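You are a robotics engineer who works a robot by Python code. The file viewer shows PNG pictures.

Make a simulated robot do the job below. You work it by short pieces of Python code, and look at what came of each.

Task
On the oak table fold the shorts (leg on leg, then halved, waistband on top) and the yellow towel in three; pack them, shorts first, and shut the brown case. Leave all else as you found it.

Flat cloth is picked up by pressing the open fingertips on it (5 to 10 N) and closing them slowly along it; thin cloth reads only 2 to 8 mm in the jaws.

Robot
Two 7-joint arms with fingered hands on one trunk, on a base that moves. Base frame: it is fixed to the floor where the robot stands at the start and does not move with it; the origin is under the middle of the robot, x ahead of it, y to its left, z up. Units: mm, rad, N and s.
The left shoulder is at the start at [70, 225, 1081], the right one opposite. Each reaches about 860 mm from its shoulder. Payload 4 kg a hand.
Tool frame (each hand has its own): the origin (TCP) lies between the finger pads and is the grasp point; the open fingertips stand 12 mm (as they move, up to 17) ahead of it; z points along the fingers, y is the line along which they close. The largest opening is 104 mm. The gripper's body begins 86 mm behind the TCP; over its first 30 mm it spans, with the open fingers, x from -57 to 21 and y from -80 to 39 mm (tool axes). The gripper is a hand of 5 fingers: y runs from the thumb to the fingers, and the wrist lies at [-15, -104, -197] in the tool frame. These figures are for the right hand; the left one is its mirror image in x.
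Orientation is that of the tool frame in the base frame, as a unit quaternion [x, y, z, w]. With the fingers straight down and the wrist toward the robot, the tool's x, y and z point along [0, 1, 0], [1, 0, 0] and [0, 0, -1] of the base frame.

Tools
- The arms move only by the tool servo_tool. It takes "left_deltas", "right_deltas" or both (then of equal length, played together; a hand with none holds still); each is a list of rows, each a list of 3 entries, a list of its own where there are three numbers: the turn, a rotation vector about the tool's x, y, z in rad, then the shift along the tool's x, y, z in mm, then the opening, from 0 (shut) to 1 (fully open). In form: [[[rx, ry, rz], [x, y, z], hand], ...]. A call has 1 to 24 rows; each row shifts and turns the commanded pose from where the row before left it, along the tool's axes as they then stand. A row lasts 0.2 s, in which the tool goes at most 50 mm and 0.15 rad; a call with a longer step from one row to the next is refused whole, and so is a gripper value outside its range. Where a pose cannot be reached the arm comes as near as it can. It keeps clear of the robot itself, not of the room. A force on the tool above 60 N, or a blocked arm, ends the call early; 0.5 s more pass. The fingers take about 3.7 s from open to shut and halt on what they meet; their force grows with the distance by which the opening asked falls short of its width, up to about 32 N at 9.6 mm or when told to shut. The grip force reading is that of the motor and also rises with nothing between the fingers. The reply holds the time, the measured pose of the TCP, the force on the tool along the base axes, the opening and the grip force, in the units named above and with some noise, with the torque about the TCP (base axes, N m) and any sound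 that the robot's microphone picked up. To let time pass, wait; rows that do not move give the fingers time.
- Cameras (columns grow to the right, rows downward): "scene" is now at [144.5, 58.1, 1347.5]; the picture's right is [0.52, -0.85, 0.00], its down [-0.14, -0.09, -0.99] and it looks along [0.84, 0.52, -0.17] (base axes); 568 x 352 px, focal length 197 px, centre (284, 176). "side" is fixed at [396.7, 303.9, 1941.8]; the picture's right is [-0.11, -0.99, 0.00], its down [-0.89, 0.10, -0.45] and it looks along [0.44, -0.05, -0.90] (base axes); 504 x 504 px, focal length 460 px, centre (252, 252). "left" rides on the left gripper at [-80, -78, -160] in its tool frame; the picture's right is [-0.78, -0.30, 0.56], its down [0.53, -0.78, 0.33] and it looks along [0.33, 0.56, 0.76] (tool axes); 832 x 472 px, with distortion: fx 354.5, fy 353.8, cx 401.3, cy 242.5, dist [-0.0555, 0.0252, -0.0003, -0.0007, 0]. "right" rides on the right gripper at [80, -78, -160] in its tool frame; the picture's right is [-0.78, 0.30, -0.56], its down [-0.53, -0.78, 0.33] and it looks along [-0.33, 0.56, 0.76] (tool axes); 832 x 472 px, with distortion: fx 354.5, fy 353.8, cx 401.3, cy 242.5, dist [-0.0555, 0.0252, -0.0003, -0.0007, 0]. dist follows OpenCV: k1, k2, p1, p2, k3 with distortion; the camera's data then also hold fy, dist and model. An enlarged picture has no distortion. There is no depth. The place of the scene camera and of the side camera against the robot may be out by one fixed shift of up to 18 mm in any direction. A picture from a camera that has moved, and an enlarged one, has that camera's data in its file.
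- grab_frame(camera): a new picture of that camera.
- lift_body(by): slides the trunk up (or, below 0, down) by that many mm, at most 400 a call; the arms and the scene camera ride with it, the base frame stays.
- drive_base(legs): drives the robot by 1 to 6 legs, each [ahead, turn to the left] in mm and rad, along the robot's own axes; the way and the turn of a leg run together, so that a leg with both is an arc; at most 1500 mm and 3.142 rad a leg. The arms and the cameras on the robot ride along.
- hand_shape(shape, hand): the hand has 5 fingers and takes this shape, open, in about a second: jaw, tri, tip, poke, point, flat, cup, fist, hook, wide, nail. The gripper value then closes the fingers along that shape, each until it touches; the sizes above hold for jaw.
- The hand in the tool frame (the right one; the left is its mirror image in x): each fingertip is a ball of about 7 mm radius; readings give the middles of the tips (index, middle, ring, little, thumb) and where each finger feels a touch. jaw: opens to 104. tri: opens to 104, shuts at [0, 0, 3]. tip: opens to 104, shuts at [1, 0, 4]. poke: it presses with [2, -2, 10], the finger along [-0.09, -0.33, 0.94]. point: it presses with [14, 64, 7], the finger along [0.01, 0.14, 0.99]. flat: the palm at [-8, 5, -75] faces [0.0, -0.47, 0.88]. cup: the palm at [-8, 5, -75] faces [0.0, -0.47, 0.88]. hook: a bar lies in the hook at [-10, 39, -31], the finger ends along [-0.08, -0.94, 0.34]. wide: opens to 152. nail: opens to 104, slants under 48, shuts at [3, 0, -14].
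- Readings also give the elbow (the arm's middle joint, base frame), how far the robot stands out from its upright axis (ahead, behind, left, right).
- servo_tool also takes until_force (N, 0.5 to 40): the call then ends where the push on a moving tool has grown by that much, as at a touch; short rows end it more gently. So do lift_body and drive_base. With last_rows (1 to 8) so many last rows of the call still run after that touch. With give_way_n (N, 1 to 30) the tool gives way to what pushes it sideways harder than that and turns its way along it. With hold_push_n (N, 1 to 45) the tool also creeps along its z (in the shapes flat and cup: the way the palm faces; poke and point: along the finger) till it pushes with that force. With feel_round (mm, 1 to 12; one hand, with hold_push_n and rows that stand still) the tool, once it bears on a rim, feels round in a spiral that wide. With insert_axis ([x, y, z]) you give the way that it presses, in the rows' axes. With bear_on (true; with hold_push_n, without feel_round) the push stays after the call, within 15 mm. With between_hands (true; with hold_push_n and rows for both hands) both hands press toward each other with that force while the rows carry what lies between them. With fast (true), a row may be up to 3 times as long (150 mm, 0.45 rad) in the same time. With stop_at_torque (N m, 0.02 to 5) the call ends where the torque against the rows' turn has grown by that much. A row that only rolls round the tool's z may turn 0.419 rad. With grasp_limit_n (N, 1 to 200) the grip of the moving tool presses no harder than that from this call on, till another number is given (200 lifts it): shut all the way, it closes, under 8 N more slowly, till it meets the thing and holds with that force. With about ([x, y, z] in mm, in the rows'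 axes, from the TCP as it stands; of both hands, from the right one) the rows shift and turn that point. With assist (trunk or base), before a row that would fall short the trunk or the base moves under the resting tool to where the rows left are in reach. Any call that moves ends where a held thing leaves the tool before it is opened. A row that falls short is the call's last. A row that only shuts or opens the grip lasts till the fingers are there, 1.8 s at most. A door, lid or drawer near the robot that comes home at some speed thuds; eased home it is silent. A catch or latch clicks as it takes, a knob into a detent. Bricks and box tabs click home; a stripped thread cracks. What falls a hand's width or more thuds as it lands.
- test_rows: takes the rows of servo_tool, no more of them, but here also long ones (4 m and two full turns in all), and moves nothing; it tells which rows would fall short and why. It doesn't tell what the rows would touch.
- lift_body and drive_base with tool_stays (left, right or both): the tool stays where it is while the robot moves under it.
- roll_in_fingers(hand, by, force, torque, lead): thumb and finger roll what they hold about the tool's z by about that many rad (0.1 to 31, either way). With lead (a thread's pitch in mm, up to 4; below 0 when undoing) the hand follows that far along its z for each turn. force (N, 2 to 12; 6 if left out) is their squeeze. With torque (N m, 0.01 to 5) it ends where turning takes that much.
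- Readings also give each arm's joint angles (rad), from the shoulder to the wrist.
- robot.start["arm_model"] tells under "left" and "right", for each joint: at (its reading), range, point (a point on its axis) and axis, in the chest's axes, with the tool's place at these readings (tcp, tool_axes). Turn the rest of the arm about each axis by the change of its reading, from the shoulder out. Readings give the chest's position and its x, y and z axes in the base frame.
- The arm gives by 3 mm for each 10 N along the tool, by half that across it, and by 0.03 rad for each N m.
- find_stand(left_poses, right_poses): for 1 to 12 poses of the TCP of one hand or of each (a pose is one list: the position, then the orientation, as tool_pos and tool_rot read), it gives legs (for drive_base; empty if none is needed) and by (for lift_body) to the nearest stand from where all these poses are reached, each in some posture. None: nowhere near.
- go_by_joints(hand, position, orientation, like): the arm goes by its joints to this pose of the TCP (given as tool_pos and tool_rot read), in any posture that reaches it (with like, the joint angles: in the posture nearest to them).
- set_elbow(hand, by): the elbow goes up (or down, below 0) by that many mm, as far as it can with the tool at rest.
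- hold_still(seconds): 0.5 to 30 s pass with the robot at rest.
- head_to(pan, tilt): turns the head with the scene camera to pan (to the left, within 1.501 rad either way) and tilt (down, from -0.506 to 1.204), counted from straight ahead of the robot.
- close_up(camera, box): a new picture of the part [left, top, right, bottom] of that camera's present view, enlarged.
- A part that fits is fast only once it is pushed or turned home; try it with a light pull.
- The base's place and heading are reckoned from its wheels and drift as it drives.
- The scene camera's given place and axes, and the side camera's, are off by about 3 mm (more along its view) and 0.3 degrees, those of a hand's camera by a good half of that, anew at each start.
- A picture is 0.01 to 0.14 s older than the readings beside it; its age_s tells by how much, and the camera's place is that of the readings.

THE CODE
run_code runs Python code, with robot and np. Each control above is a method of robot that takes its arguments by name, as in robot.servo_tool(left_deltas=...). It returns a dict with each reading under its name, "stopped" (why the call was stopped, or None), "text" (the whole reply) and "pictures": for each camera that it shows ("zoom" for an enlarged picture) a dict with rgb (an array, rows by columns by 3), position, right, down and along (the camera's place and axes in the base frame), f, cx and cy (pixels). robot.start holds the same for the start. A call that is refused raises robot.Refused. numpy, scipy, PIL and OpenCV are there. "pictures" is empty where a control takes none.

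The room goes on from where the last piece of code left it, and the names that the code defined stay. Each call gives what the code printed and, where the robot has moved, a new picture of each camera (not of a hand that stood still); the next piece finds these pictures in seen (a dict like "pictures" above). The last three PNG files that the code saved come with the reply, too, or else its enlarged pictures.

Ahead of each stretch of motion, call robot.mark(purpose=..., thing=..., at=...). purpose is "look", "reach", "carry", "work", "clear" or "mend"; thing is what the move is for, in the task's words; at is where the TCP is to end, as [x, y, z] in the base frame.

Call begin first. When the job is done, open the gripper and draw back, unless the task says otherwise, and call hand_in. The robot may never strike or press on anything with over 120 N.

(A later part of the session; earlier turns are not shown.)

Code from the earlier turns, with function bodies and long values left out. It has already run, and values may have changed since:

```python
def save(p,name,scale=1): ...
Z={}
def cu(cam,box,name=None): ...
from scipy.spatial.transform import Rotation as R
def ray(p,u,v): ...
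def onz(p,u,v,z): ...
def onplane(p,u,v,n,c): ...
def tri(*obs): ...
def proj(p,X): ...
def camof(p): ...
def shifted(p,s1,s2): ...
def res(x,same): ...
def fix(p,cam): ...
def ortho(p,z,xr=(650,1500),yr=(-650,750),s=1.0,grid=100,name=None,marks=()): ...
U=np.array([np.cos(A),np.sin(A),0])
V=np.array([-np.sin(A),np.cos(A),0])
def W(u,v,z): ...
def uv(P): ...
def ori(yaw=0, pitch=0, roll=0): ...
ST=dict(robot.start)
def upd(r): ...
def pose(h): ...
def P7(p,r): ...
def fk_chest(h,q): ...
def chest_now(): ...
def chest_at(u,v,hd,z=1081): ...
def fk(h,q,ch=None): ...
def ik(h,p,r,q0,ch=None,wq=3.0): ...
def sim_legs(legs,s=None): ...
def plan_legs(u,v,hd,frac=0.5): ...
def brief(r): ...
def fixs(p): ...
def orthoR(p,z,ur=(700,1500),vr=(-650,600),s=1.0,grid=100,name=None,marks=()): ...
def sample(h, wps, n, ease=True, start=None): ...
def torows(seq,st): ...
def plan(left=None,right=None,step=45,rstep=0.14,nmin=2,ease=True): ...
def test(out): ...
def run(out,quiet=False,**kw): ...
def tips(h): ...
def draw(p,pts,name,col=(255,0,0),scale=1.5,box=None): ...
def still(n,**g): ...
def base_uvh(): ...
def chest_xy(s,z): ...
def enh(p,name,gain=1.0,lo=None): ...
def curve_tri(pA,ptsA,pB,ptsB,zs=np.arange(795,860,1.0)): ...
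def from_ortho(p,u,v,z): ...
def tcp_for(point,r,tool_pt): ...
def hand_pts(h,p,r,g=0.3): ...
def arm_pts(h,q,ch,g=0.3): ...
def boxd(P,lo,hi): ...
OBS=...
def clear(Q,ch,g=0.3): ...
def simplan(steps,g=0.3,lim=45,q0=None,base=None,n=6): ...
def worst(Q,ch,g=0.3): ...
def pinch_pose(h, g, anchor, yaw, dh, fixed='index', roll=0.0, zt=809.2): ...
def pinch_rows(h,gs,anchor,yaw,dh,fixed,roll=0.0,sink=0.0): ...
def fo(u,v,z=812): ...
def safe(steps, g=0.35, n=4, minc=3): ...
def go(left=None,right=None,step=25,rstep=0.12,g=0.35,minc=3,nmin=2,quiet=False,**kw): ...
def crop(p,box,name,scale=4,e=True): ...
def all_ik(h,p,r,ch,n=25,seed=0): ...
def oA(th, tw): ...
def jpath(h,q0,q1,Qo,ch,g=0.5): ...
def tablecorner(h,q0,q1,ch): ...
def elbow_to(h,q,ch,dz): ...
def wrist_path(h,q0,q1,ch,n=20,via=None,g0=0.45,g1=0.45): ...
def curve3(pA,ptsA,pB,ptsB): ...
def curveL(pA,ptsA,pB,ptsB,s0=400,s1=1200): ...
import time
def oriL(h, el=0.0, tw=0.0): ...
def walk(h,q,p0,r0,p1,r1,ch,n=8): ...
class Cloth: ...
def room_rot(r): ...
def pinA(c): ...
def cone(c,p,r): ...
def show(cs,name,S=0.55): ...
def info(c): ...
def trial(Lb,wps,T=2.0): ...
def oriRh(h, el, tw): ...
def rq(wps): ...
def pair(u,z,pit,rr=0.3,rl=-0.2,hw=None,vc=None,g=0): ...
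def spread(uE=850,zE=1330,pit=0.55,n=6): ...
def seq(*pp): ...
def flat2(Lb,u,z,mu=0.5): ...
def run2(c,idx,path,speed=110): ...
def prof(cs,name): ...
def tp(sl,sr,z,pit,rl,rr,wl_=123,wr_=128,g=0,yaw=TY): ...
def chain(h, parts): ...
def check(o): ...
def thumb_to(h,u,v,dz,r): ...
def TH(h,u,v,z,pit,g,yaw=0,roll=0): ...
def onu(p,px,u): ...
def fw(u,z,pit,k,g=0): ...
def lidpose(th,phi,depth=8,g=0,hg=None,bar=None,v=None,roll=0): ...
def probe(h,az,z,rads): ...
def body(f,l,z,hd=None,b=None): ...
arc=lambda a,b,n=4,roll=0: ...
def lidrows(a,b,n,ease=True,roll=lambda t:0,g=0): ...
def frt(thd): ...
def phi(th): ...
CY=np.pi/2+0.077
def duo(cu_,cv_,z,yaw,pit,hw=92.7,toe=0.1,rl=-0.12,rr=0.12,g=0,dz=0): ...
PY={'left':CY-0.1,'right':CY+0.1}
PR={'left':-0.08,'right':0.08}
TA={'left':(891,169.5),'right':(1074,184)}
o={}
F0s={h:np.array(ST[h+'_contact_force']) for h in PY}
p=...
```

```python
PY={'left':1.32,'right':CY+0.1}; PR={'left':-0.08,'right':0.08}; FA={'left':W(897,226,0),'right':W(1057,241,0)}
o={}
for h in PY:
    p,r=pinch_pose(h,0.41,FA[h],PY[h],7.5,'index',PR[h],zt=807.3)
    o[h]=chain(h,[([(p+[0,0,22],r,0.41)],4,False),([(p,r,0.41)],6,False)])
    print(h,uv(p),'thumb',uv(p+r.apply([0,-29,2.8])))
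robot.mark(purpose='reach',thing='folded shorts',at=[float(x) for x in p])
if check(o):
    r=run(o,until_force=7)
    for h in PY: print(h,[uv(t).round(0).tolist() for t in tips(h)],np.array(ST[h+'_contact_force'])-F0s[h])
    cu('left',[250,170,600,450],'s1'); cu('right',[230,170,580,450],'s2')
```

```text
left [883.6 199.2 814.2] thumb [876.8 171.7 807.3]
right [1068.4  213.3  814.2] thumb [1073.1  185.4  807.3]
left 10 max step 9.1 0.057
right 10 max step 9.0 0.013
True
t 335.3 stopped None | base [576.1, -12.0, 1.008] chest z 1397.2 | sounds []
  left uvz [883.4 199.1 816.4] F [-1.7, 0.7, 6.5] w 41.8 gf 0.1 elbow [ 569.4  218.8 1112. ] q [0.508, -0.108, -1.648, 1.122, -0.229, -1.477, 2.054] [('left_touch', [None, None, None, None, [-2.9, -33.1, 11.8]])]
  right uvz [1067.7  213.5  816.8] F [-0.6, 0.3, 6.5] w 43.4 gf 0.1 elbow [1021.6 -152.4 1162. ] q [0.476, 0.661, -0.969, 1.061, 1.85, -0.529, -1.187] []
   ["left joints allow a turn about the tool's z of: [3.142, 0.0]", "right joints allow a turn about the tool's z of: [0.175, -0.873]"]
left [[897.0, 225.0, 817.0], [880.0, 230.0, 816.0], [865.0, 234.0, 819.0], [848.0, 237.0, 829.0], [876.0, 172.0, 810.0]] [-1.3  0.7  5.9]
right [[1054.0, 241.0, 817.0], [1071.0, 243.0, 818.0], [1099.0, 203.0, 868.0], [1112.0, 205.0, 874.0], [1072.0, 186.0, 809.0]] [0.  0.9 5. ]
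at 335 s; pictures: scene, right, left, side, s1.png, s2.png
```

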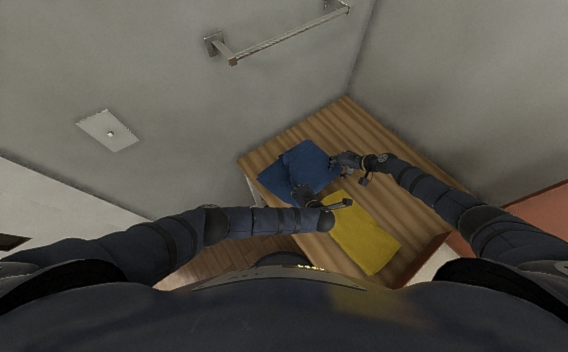

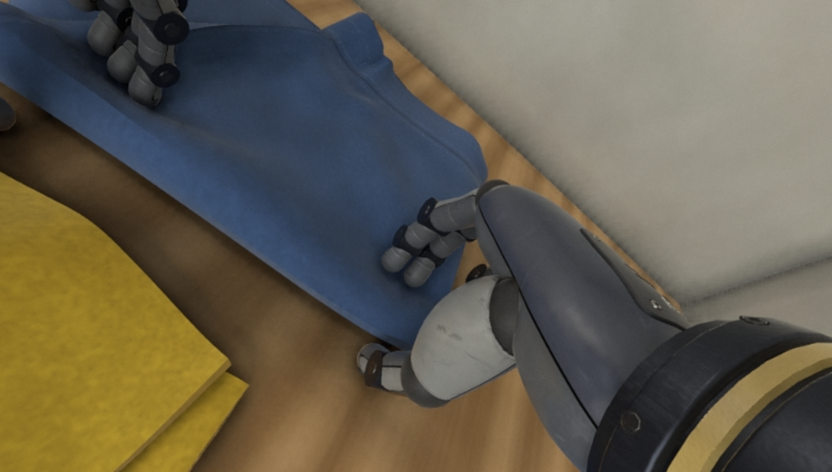

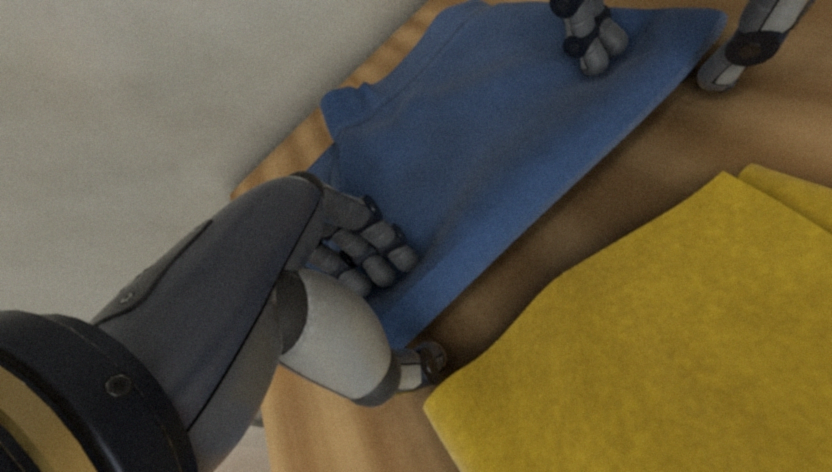

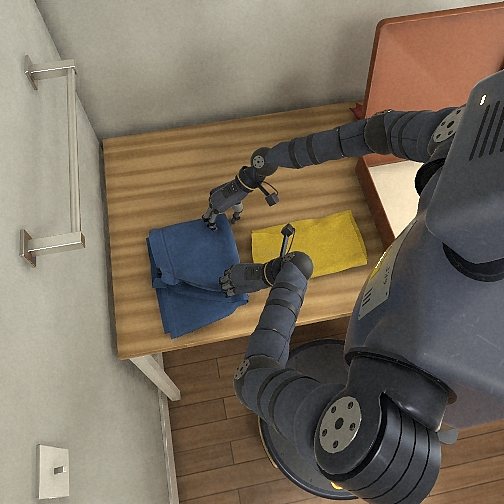

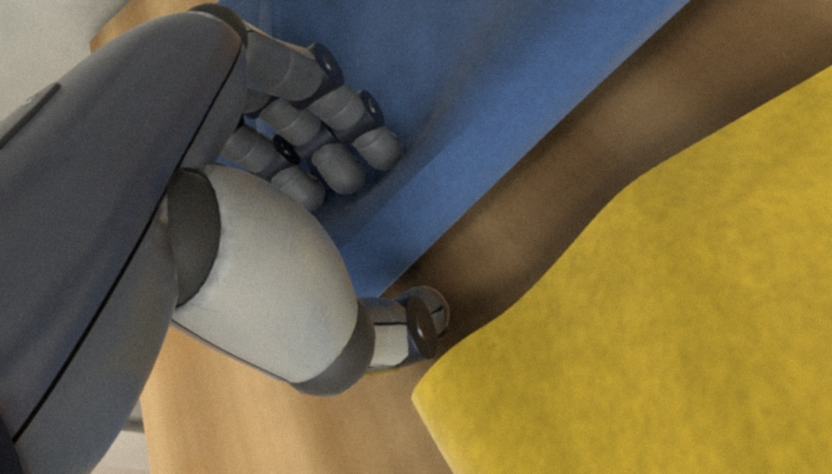

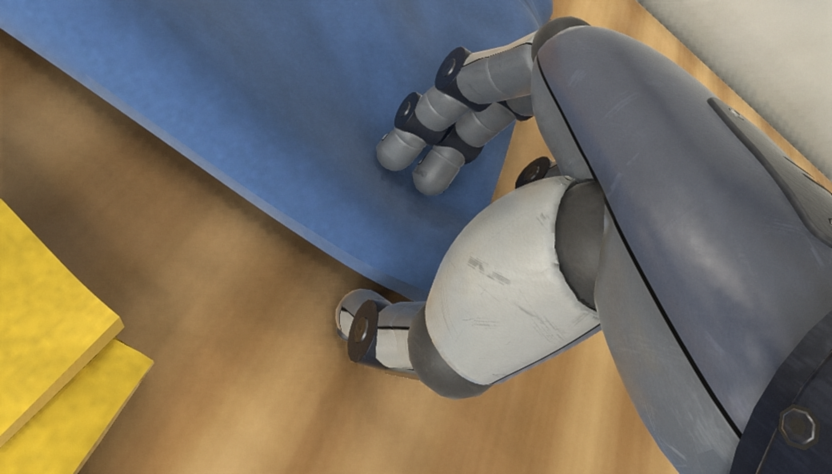

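```python
o={}
gs=np.linspace(0.41,0.07,11); dhs=[7.5,6,5.2]+[5]*8
for h in PY:
    Ps=[pinch_pose(h,g,FA[h],PY[h],dh,'index',PR[h],zt=807.3) for g,dh in zip(gs,dhs)]
    # let the fingers come 6 mm toward the thumb as well
    sq=[(p-r.apply([0,1,0])*np.array([1,1,0])*6*(i+1)/10,r,g) for i,((p,r),g) in enumerate(zip(Ps[1:],gs[1:]))]
    o[h]=torows(sq,Ps[0])+[[[0,0,0],[0,0,0],0.0]]*3
if check(o):
    r=run(o)
    for h in PY: print(h,[uv(t).round(0).tolist() for t in tips(h)],ST[h+'_fingertips'])
    cu('left',[250,170,600,450],'s1'); cu('right',[230,170,580,450],'s2'); cu('side',[135,175,295,350],'s3')
```

```text
left 13 max step 1.4 0.035
right 13 max step 1.4 0.035
True
t 338.9 stopped None | base [576.1, -12.0, 1.008] chest z 1397.1 | sounds []
  left uvz [887.1 208.4 816.6] F [1.6, -0.9, 8.7] w 9.1 gf 31.4 elbow [ 574.7  210.3 1110.9] q [0.497, -0.138, -1.688, 1.052, -0.323, -1.492, 2.105] []
  right uvz [1066.6  224.8  817.7] F [-1.7, -0.4, 10.1] w 5.4 gf 31.9 elbow [1003.5 -151.8 1145. ] q [0.407, 0.602, -0.815, 1.002, 1.979, -0.571, -1.429] []
   ["left joints allow a turn about the tool's z of: [2.269, 0.0]", "right joints allow a turn about the tool's z of: [0.349, -0.873]"]
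left [[899.0, 221.0, 818.0], [881.0, 226.0, 816.0], [863.0, 226.0, 816.0], [846.0, 226.0, 827.0], [890.0, 205.0, 817.0]] [[-8.3, 14.6, 3.4], [10.7, 15.2, 4.2], [28.0, 11.1, 0.6], [43.2, 9.4, -12.2], [-4.1, -2.3, -0.3]]
right [[1055.0, 234.0, 818.0], [1071.0, 233.0, 818.0], [1099.0, 209.0, 877.0], [1112.0, 210.0, 881.0], [1061.0, 218.0, 816.0]] [[9.6, 10.8, 3.7], [-6.0, 7.4, 1.7], [-24.6, -4.9, -64.9], [-36.6, -4.9, -69.8], [7.0, -6.1, 0.6]]
at 340 s; pictures: scene, right, left, side, s1.png, s2.png, s3.png
```

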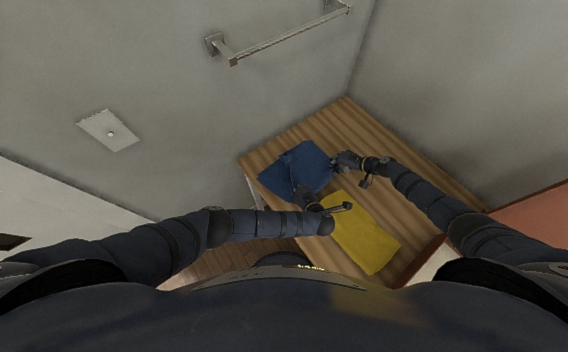

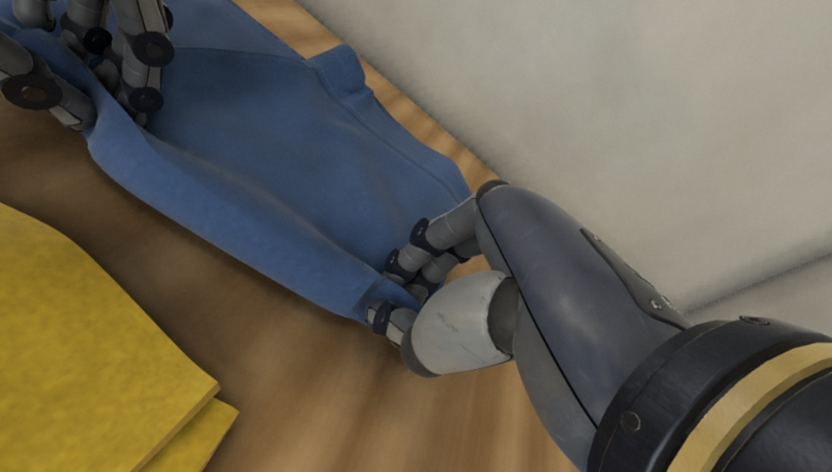

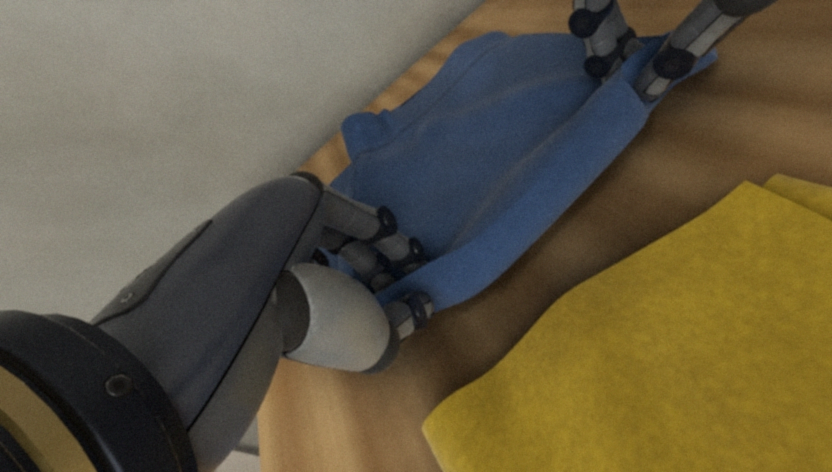

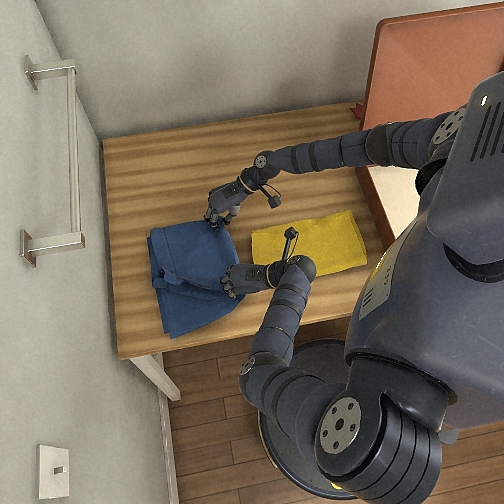

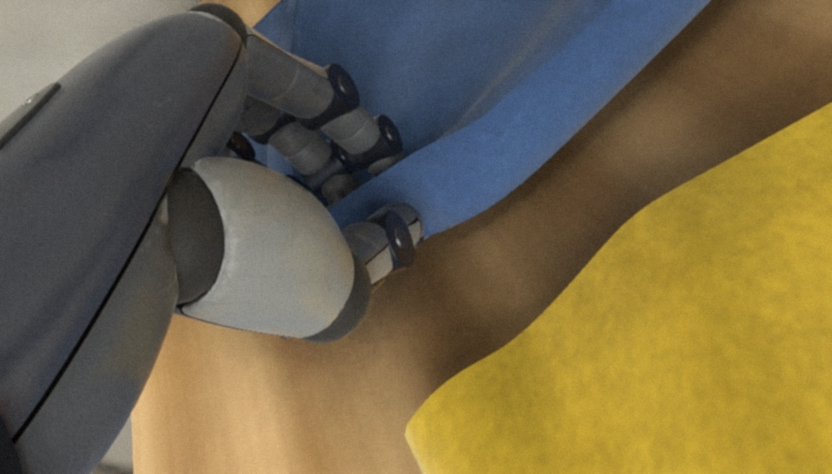

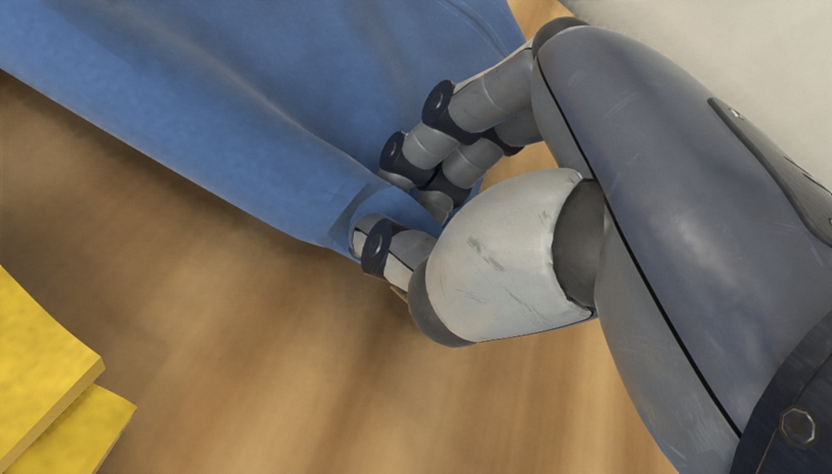

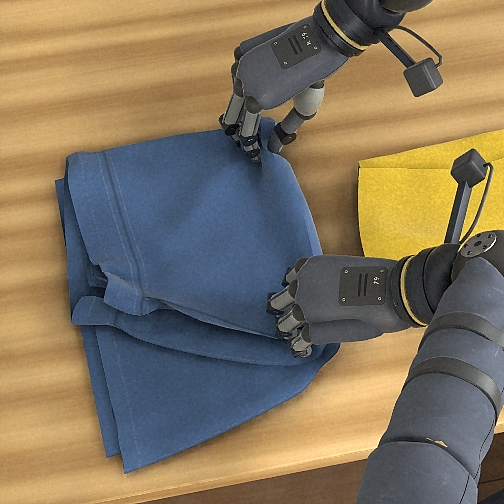

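```python
SL=pose('left'); SR=pose('right')
for h,S in(('left',SL),('right',SR)): print(h,(room_rot(S[1]).as_matrix()).round(2))
w={h:[(S[0]+W(0,3,22),S[1],0),(S[0]+W(0,18,75),S[1],0)] for h,S in(('left',SL),('right',SR))}
o=plan(**w,step=12)
robot.mark(purpose='carry',thing='folded shorts',at=[float(x) for x in w['right'][-1][0]])
if check(o):
    r=run(o)
    cu('left',[250,170,650,470],'s1'); cu('right',[150,130,580,450],'s2'); cu('side',[135,165,295,350],'s3')
```

```text
left [[-0.96  0.24  0.14]
 [ 0.27  0.94  0.22]
 [-0.08  0.25 -0.96]]
right [[-0.98 -0.17 -0.12]
 [-0.19  0.95  0.24]
 [ 0.07  0.26 -0.96]]
left 9 max step 11.1 0.0
right 9 max step 11.1 0.0
True
t 341.9 stopped None | base [576.1, -12.0, 1.008] chest z 1397.4 | sounds []
  left uvz [886.6 228.2 887.8] F [0.3, 1.1, -1.4] w 7.4 gf 32.0 elbow [ 555.5  243.1 1114. ] q [0.534, -0.03, -1.569, 1.368, -0.332, -1.649, 1.925] []
  right uvz [1065.9  242.8  888.4] F [-2.1, -0.5, 0.3] w 4.5 gf 31.9 elbow [1040.3 -168.1 1184. ] q [0.511, 0.757, -0.965, 1.269, 1.845, -0.501, -1.061] []
   ["left joints allow a turn about the tool's z of: [2.269, -0.175]", "right joints allow a turn about the tool's z of: [0.175, -2.094]"]
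at 342 s; pictures: scene, right, left, side, s1.png, s2.png, s3.png
```

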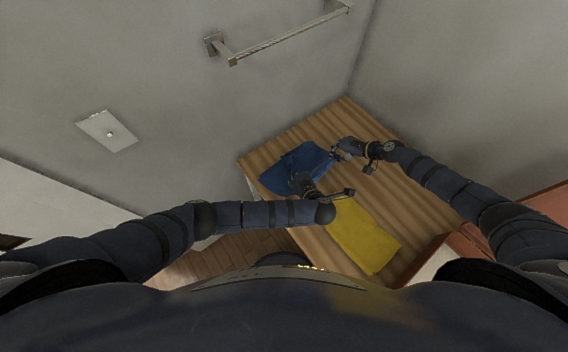

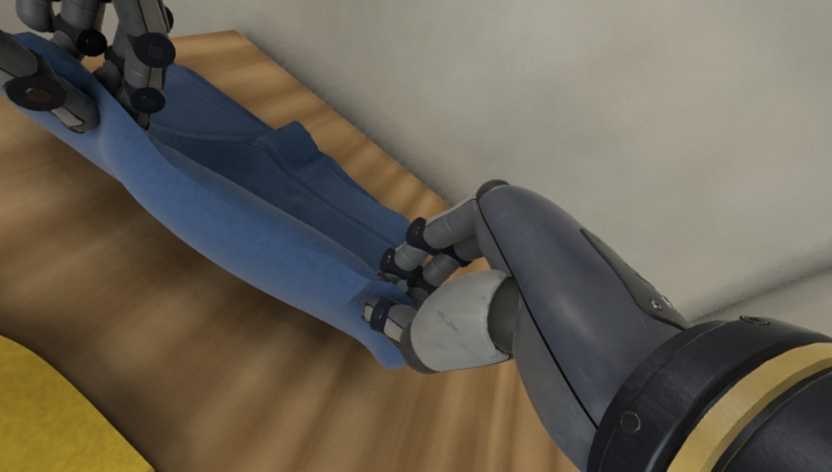

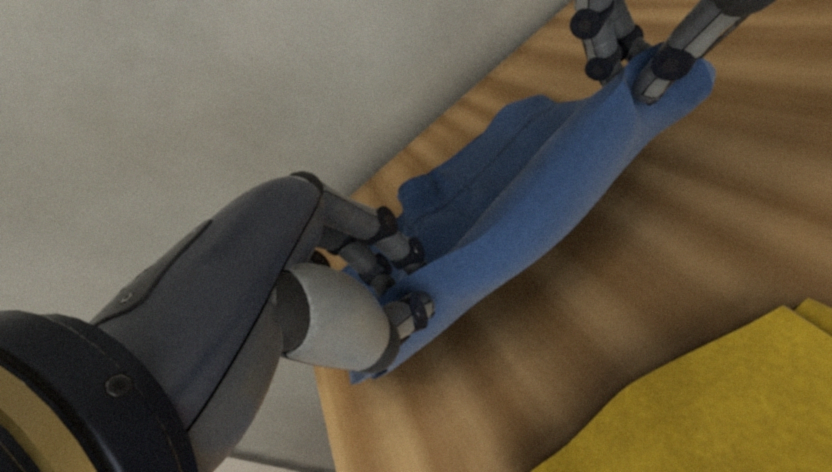

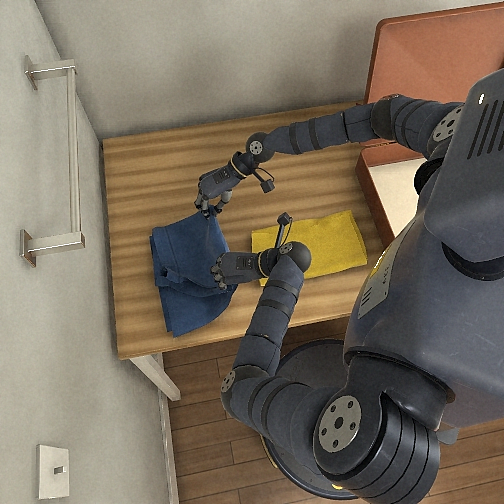

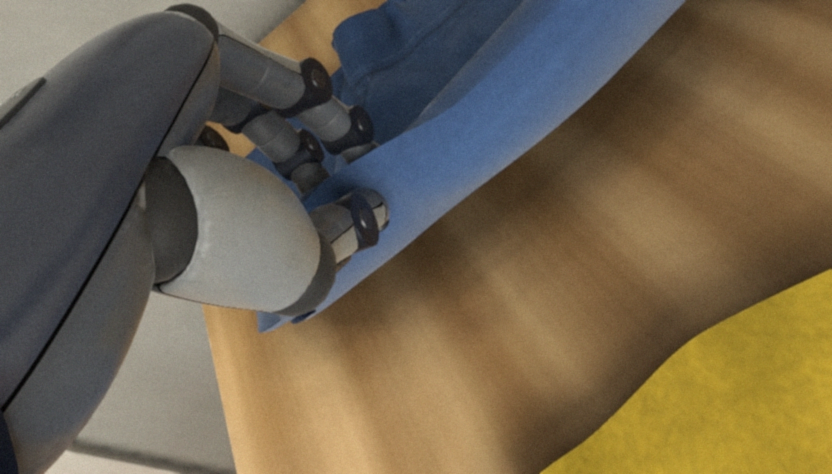

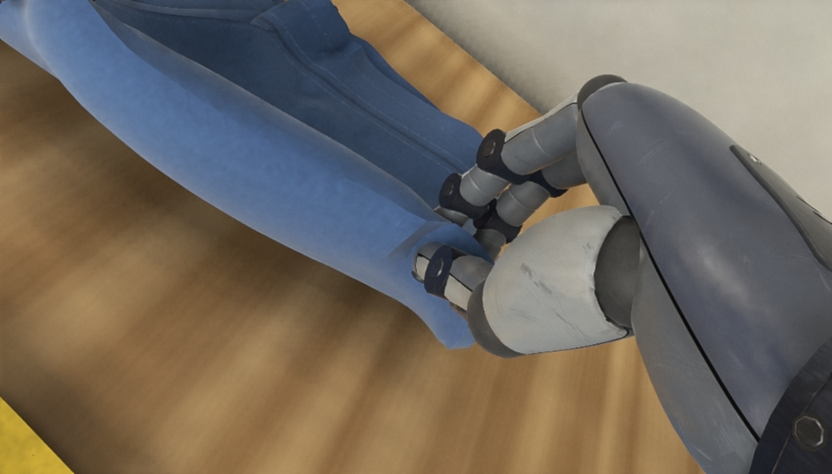

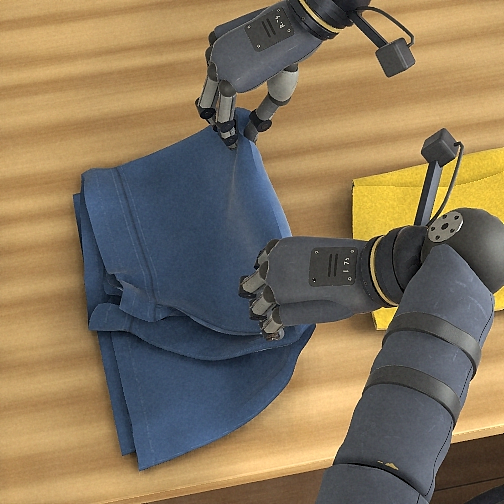

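```python
def mkpair():
    L,Rr=pose('left'),pose('right'); C=(L[0]+Rr[0])/2; d=L[0]-Rr[0]; y0=np.arctan2(-(d@U),d@V)
    def pp(u,v,z,yaw,dp=0,g=0,spread=0):
        Rz=R.from_rotvec([0,0,yaw-y0]); ax=-np.sin(yaw)*U+np.cos(yaw)*V; Rp=R.from_rotvec(-dp*ax)
        return tuple((W(u,v,z)+Rz.apply(S[0]-C)+sg*spread*ax,Rp*Rz*S[1],g) for S,sg in((L,1),(Rr,-1)))
    print('centre',uv(C),'yaw',round(y0,3),'spacing',round(np.linalg.norm(d),1)); return pp
PP=mkpair()
up=seq(PP(972,290,985,1.62,0.0),PP(965,305,1075,1.55,0.05),PP(955,275,1160,1.4,0.15))
robot.mark(purpose='carry',thing='folded shorts',at=[float(x) for x in up['right'][-1][0]])
r=go(**up,step=22,g=0.1)
if r: time.sleep(1.5); cu('scene',[240,120,400,260],'s1'); cu('side',[120,120,330,350],'s3')
```

```text
centre [976.2 235.5 888.1] yaw 1.652 spacing 179.9
servo base [ 572.8  -62.6 1397.4] 0.92 near: {}
    left tcp [ 866.  290. 1160.] elb [ 556.  350. 1182.] wr [ 763.  152. 1302.] err 0.1 q [ 0.84  0.18 -1.32  2.15 -0.19 -2.01  1.34]
    right tcp [1044.  260. 1160.] elb [1093. -223. 1280.] wr [1060.   85. 1299.] err 0.0 q [ 0.71  1.09 -0.86  2.06  0.95 -0.63  0.38]
t 346.4 stopped None | base [576.1, -12.0, 1.008] chest z 1396.5 | sounds []
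  left uvz [ 867.3  290.  1159.3] F [1.0, 1.3, -0.7] w 7.4 gf 31.9 elbow [ 558.7  358.3 1198. ] q [0.911, 0.173, -1.367, 2.121, -0.119, -2.014, 1.405] []
  right uvz [1043.6  258.9 1160.1] F [-1.6, 0.1, 0.9] w 1.0 gf 32.0 elbow [1091.5 -224.8 1290. ] q [0.764, 1.117, -0.93, 2.051, 0.96, -0.595, 0.387] []
   ["left joints allow a turn about the tool's z of: [5.061, 0.0]", "right joints allow a turn about the tool's z of: [2.443, -0.175]"]
at 348 s; pictures: scene, right, left, side, s1.png, s3.png
```

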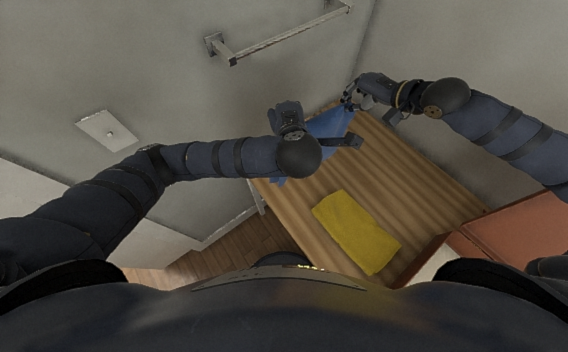

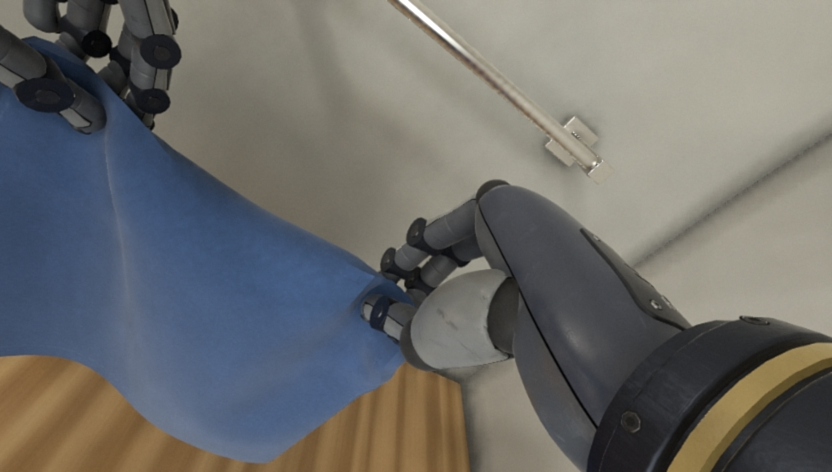

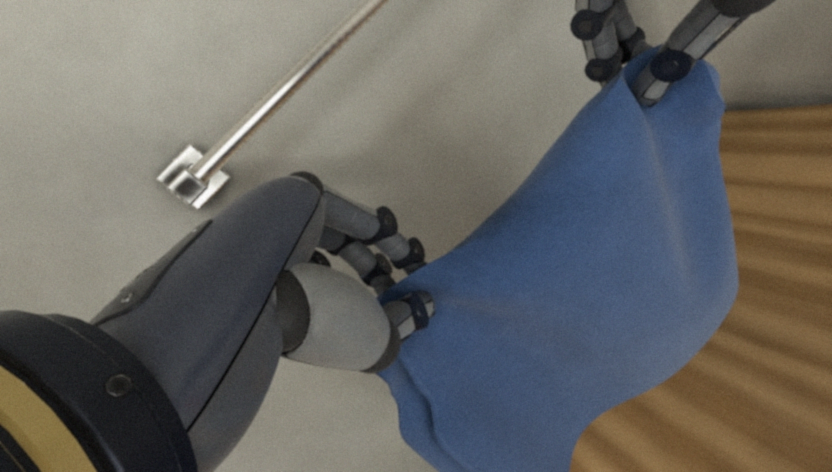

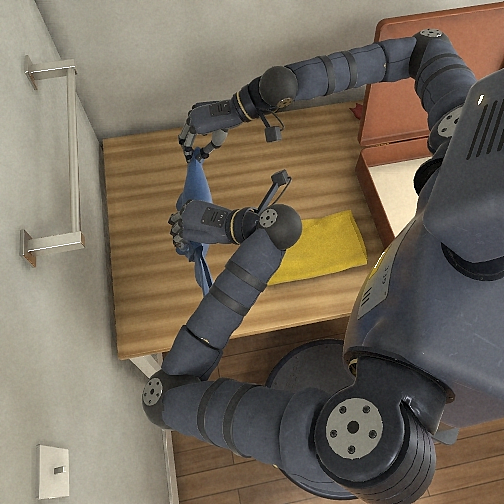

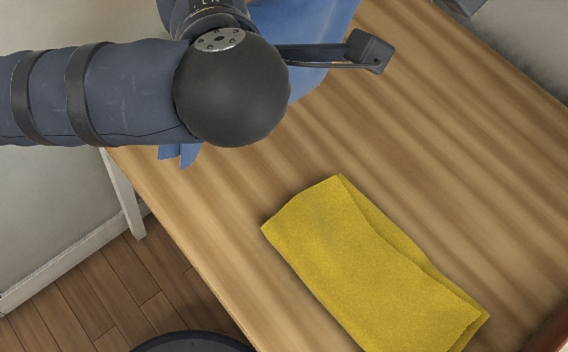

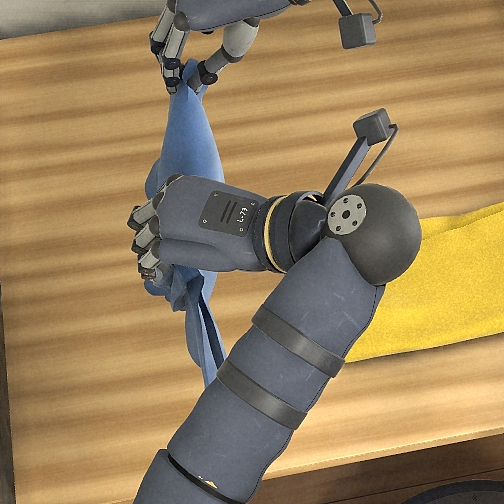

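```python
pl=robot.grab_frame(camera='left')['pictures']['left']; pr=robot.grab_frame(camera='right')['pictures']['right']
X,e=tri((pr,265,463),(pl,737,290)); print('hem inner corner',uv(X),e)
X,e=tri((fixs(Z['s1']),184,167),(fix(Z['s3'],'side'),208,385)); print('hem outer corner?',uv(X),e)
print(curveL(pr,[(200,447),(150,420),(100,375),(40,354)],pl,[(737,290),(715,335),(660,385),(600,420),(577,445),(570,470)],200,500))
_=simplan([('drive',[0,-1.42],''),('servo',seq(PP(1120,-425,1085,0,0.1)))],g=0.1,n=6,lim=80)
```

```text
hem inner corner [1064.3  252.   926.7] [0.8, 0.8]
hem outer corner? [840.6 295.7 848.7] [12.7, 12.7]
[([996.4, 220.7, 1014.6], 0.0), ([961.1, 284.6, 862.6], 0.0), ([895.7, 324.6, 829.0], 3.8), ([872.4, 275.4, 945.7], 1.1)]
drive base [ 572.8  -62.6 1396.5] -0.5 near: {'r:lid2': 71, 'r:lid3': 53, 'arms': 50}
    left tcp [ 967. -306. 1160.] elb [ 990.    9. 1199.] wr [ 814. -226. 1302.] err 0 q [ 0.91  0.17 -1.37  2.12 -0.12 -2.01  1.4 ]
    right tcp [ 962. -485. 1160.] elb [ 492. -604. 1290.] wr [ 792. -526. 1299.] err 0 q [ 0.76  1.12 -0.93  2.05  0.96 -0.6   0.39]
servo base [ 572.8  -62.6 1396.5] -0.5 near: {'l:lid2': 55, 'r:lid2': 60, 'l:lid3': 75, 'arms': 50}
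    left tcp [1120. -335. 1085.] elb [1008.   51. 1207.] wr [ 973. -257. 1234.] err 0.0 q [ 0.92  0.31 -1.27  1.68 -0.   -1.46  1.4 ]
    right tcp [1120. -515. 1085.] elb [ 648. -562. 1247.] wr [ 958. -560. 1233.] err 0.0 q [ 0.97  0.62 -1.07  1.3   1.24 -0.56 -0.11]
at 348 s; pictures: none, as the robot has not moved
```

```python
robot.mark(purpose='carry',thing='folded shorts',at=[float(x) for x in W(962,-485,1160)])
r=robot.drive_base(legs=[[0,-1.42]]); upd(r); brief(r); print(base_uvh())
time.sleep(2); a=cu('scene',[200,80,420,260],'s1')
```

```text
t 352.6 stopped None | base [568.7, -14.6, -0.393] chest z 1396.5 | sounds []
  left uvz [ 966.1 -301.6 1159.5] F [-0.8, -1.7, -0.6] w 4.8 gf 32.6 elbow [ 983.    13.7 1198. ] q [0.909, 0.173, -1.365, 2.121, -0.119, -2.016, 1.403] []
  right uvz [ 964.6 -480.6 1160.1] F [0.5, 0.6, 0.4] w 0.6 gf 31.6 elbow [ 495.5 -607.9 1290. ] q [0.764, 1.117, -0.93, 2.051, 0.962, -0.595, 0.386] []
(np.float64(565.2), np.float64(-64.5), -0.481)
at 355 s; pictures: scene, right, left, side, s1.png
```

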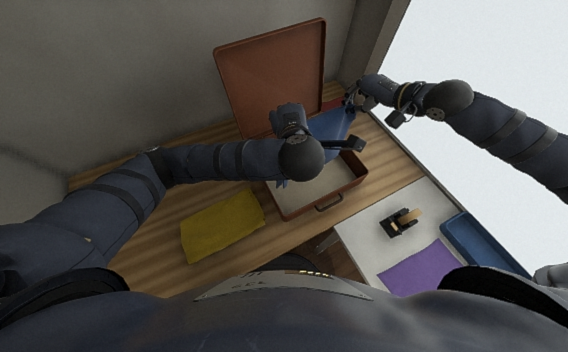

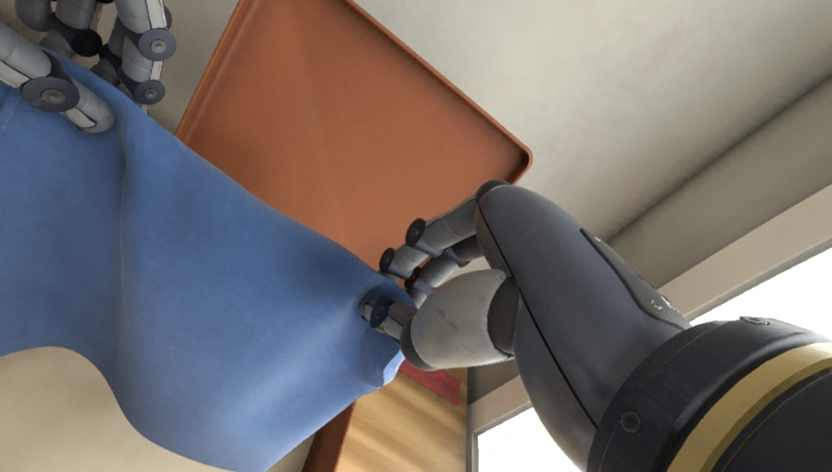

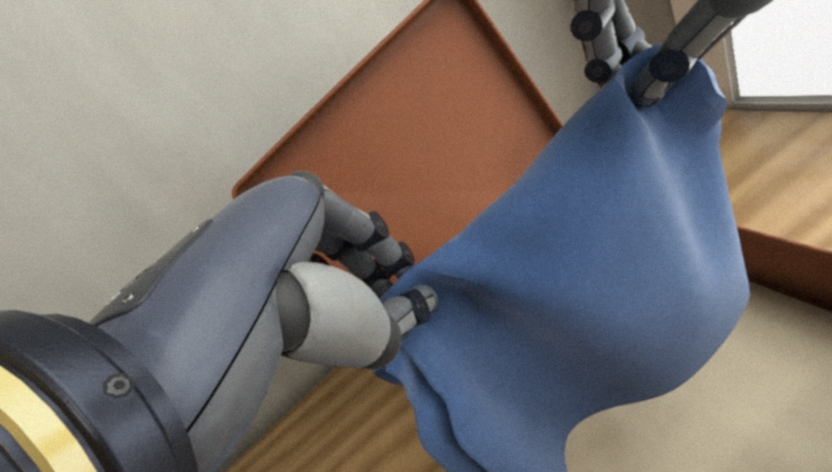

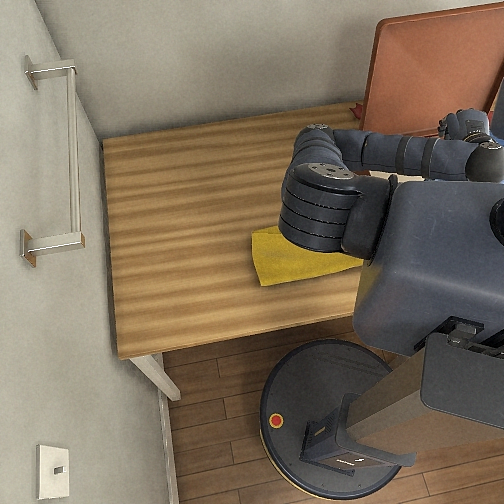

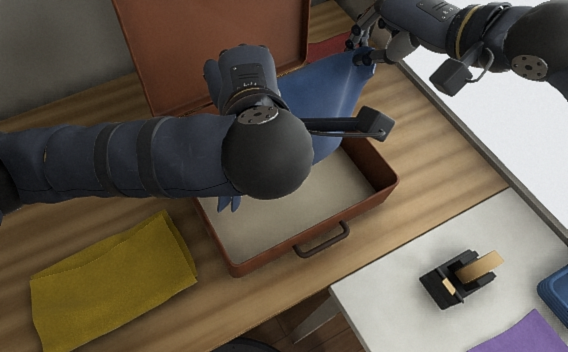

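```python
pa=fixs(Z['s1'])
print('rim',[uv(onz(pa,*px,884)).round(0)[:2].tolist() for px in[(232,266),(397,181),(200,203),(362,134),(310,228)]])
for z in(900,920,940): print('hem',z,[uv(onz(pa,*px,z)).round(0)[:2].tolist() for px in[(220,212),(234,211)]])
pl=robot.grab_frame(camera='left')['pictures']['left']; pr=robot.grab_frame(camera='right')['pictures']['right']
X,e=tri((pr,262,472),(pl,748,295)); print('hem inner',uv(X),e)
X,e=tri((pr,385,383),(pl,726,105)); print('crease right end',uv(X),e)
print('right wall (left cam)',[uv(onz(pl,*px,884)).round(0)[:2].tolist() for px in[(740,228),(830,249)]],'(right cam)',[uv(onz(pr,*px,884)).round(0)[:2].tolist() for px in[(352,405),(338,465)]])
```

```text
rim [[851.0, -211.0], [850.0, -581.0], [989.0, -214.0], [974.0, -587.0], [847.0, -374.0]]
hem 900 [[948.0, -237.0], [937.0, -261.0]]
hem 920 [[940.0, -234.0], [930.0, -257.0]]
hem 940 [[932.0, -230.0], [922.0, -253.0]]
hem inner [ 956.1 -505.   919.3] [2.0, 2.0]
crease right end [ 946.  -503.5 1124.1] [1.6, 1.6]
right wall (left cam) [[1016.0, -591.0], [951.0, -594.0]] (right cam) [[1084.0, -584.0], [1010.0, -589.0]]
at 355 s; pictures: none, as the robot has not moved
```

```python
OBS.pop('casebody')
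def casewalls(u0,v0,v1):
    OBS['cfront']=([u0-4,v1,800],[u0+2,v0,886]); OBS['cleft']=([u0,v0-3,800],[u0+343,v0+3,886]); OBS['cright']=([u0,v1-3,800],[u0+343,v1+3,886]); OBS['cback']=([u0+338,v1,800],[u0+344,v0,886])
    du=u0-840
    OBS['lid1']=([1187+du,v1,883],[1243+du,v0,1000]); OBS['lid2']=([1206+du,v1,1000],[1263+du,v0,1120]); OBS['lid3']=([1227+du,v1,1120],[1282+du,v0,1226])
casewalls(846,-211,-587)
VS=-427
A1=seq(PP(1070,-415,1118,0,0.12),PP(1160,VS,1068,0,0.08))
A2=seq(PP(1146,VS,1046,0,0.08),PP(1105,VS,1000,0,0.05),PP(1025,VS,918,0,-0.05),PP(972,VS,862,0,-0.13),PP(946,VS,834,0,-0.17))
ok=safe([('servo',A1),('servo',A2)],g=0.1,minc=2)
o={h:chain(h,[(A1[h],14,True),(A2[h],22,True)]) for h in A1}
print(len(o['left']))
t=robot.test_rows(left_deltas=torows(A1['left']+A2['left'],pose('left')),right_deltas=torows(A1['right']+A2['right'],pose('right')))['text']; print(t.split('\n')[0][:400])
```

```text
servo base [ 565.2  -64.5 1396.5] -0.481 near: {'l:lid2': 19, 'r:lid2': 26, 'l:lid3': 41}
    left tcp [1160. -337. 1068.] elb [1001.   51. 1212.] wr [1016. -259. 1220.] err 0.0 q [ 0.94  0.3  -1.24  1.51  0.04 -1.29  1.35]
    right tcp [1160. -517. 1068.] elb [ 692. -537. 1246.] wr [1001. -562. 1219.] err 0.1 q [ 1.02  0.47 -1.05  1.04  1.34 -0.56 -0.28]
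servo base [ 565.2  -64.5 1396.5] -0.481 near: {'l:lid1': 42, 'l:lid2': 28, 'r:lid2': 34, 'l:cfront': 26, 'r:cfront': 23, 'r:cright': 8}
    left tcp [ 946. -337.  834.] elb [ 885.   34. 1112.] wr [ 844. -259. 1017.] err 0.0 q [ 0.53  0.09 -1.44  1.29 -0.22 -1.17  1.73]
    right tcp [ 946. -517.  834.] elb [ 564. -543. 1181.] wr [ 829. -562. 1020.] err 0.0 q [ 0.58  0.7  -1.14  1.18  1.39 -0.37 -0.41]
36
every row is in reach
at 355 s; pictures: scene, side
```

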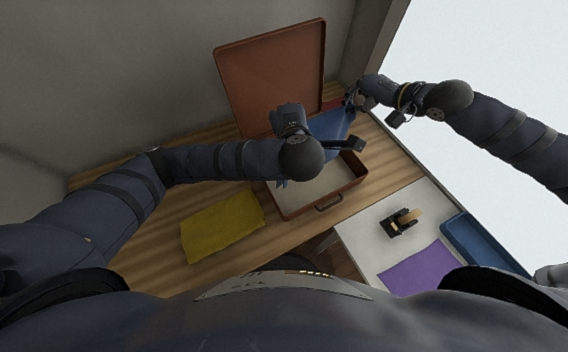

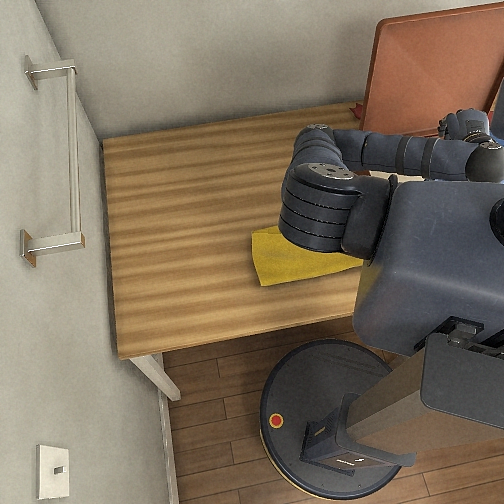

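```python
o={h:chain(h,[(A1[h],14,True),(A2[h][:2]+[PP(1075,VS,968,0,0.02)[0 if h=='left' else 1]],10,True)]) for h in A1}
robot.mark(purpose='carry',thing='folded shorts',at=[float(x) for x in A2['right'][-1][0]])
if check(o):
    r=run(o)
    cu('scene',[220,90,400,240],'s1')
```

```text
left 24 max step 18.3 0.011
right 24 max step 18.4 0.011
True
t 360.6 stopped None | base [568.7, -14.6, -0.393] chest z 1396.4 | sounds []
  left uvz [1074.5 -336.6  967.2] F [2.7, -0.7, 1.0] w 4.6 gf 31.5 elbow [ 960.1   49.8 1161. ] q [0.745, 0.237, -1.344, 1.508, -0.136, -1.297, 1.527] []
  right uvz [1074.7 -516.1  967.7] F [-0.2, 2.3, 1.7] w 0.8 gf 32.1 elbow [ 625.1 -550.1 1210. ] q [0.805, 0.625, -1.101, 1.206, 1.319, -0.436, -0.274] []
   ["left joints allow a turn about the tool's z of: [1.571, -1.222]", "right joints allow a turn about the tool's z of: [0.0, 0.0]"]
at 361 s; pictures: scene, right, left, side, s1.png
```

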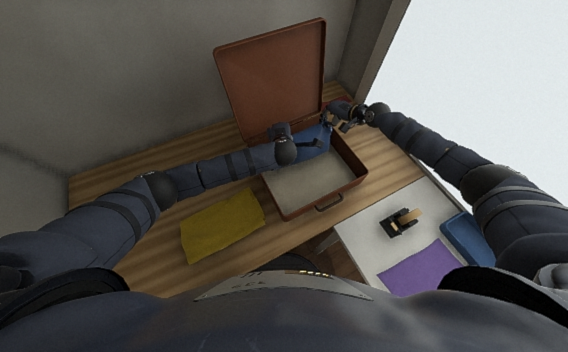

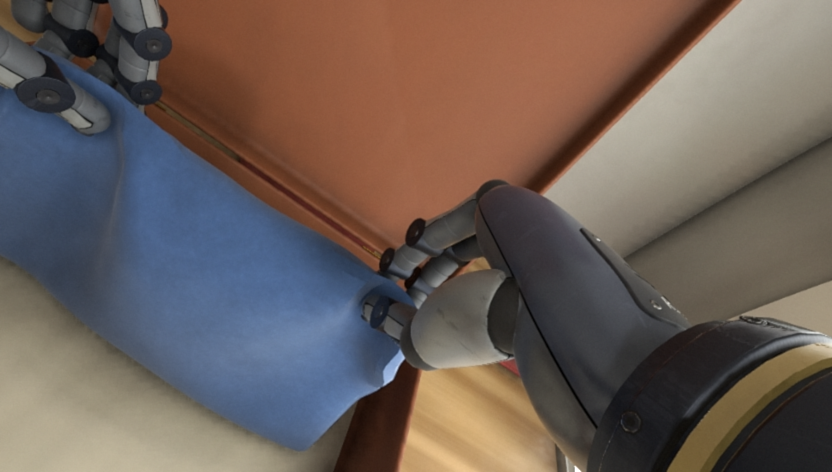

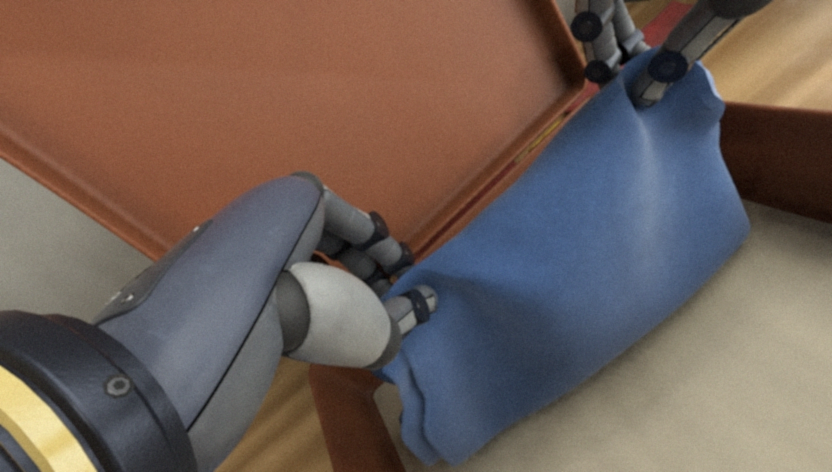

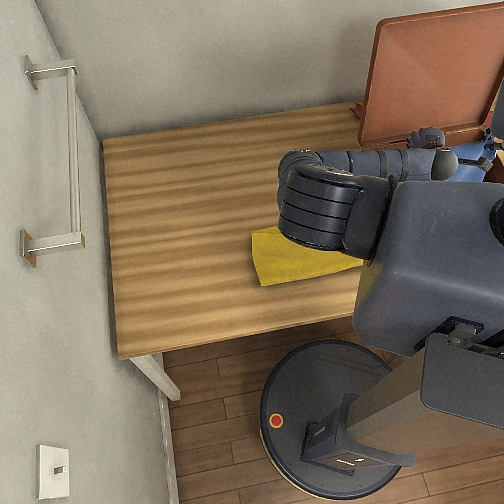

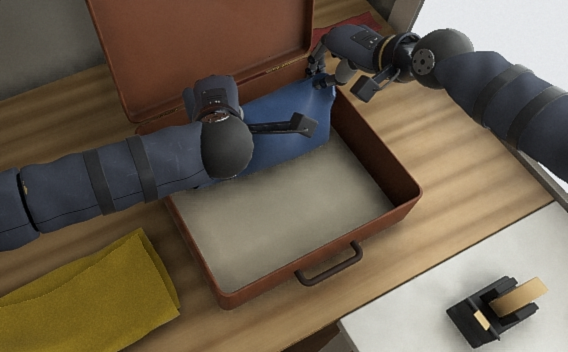

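```python
o={h:chain(h,[(A2[h][2:],14,True)]) for h in A1}
if check(o):
    r=run(o)
    a=cu('scene',[240,100,400,230],'s1'); orthoR(fixs(a),815,(820,1220),(-620,-180),2.0,50,'o1.png')
```

```text
left 14 max step 15.4 0.017
right 14 max step 15.5 0.016
True
t 364.1 stopped None | base [568.8, -14.6, -0.393] chest z 1396.8 | sounds []
  left uvz [ 945.9 -337.   835.6] F [1.6, 0.0, 3.4] w 4.5 gf 31.8 elbow [ 887.5   35.1 1112. ] q [0.522, 0.093, -1.431, 1.297, -0.22, -1.18, 1.716] []
  right uvz [ 947.  -517.1  835.7] F [-0.1, 2.6, 4.7] w 0.8 gf 31.7 elbow [ 563.4 -543.6 1181. ] q [0.572, 0.709, -1.138, 1.19, 1.403, -0.363, -0.426] []
   ["left joints allow a turn about the tool's z of: [2.793, -0.524]", "right joints allow a turn about the tool's z of: [0.0, 0.0]"]
at 364 s; pictures: scene, right, left, side, s1.png, o1.png
```

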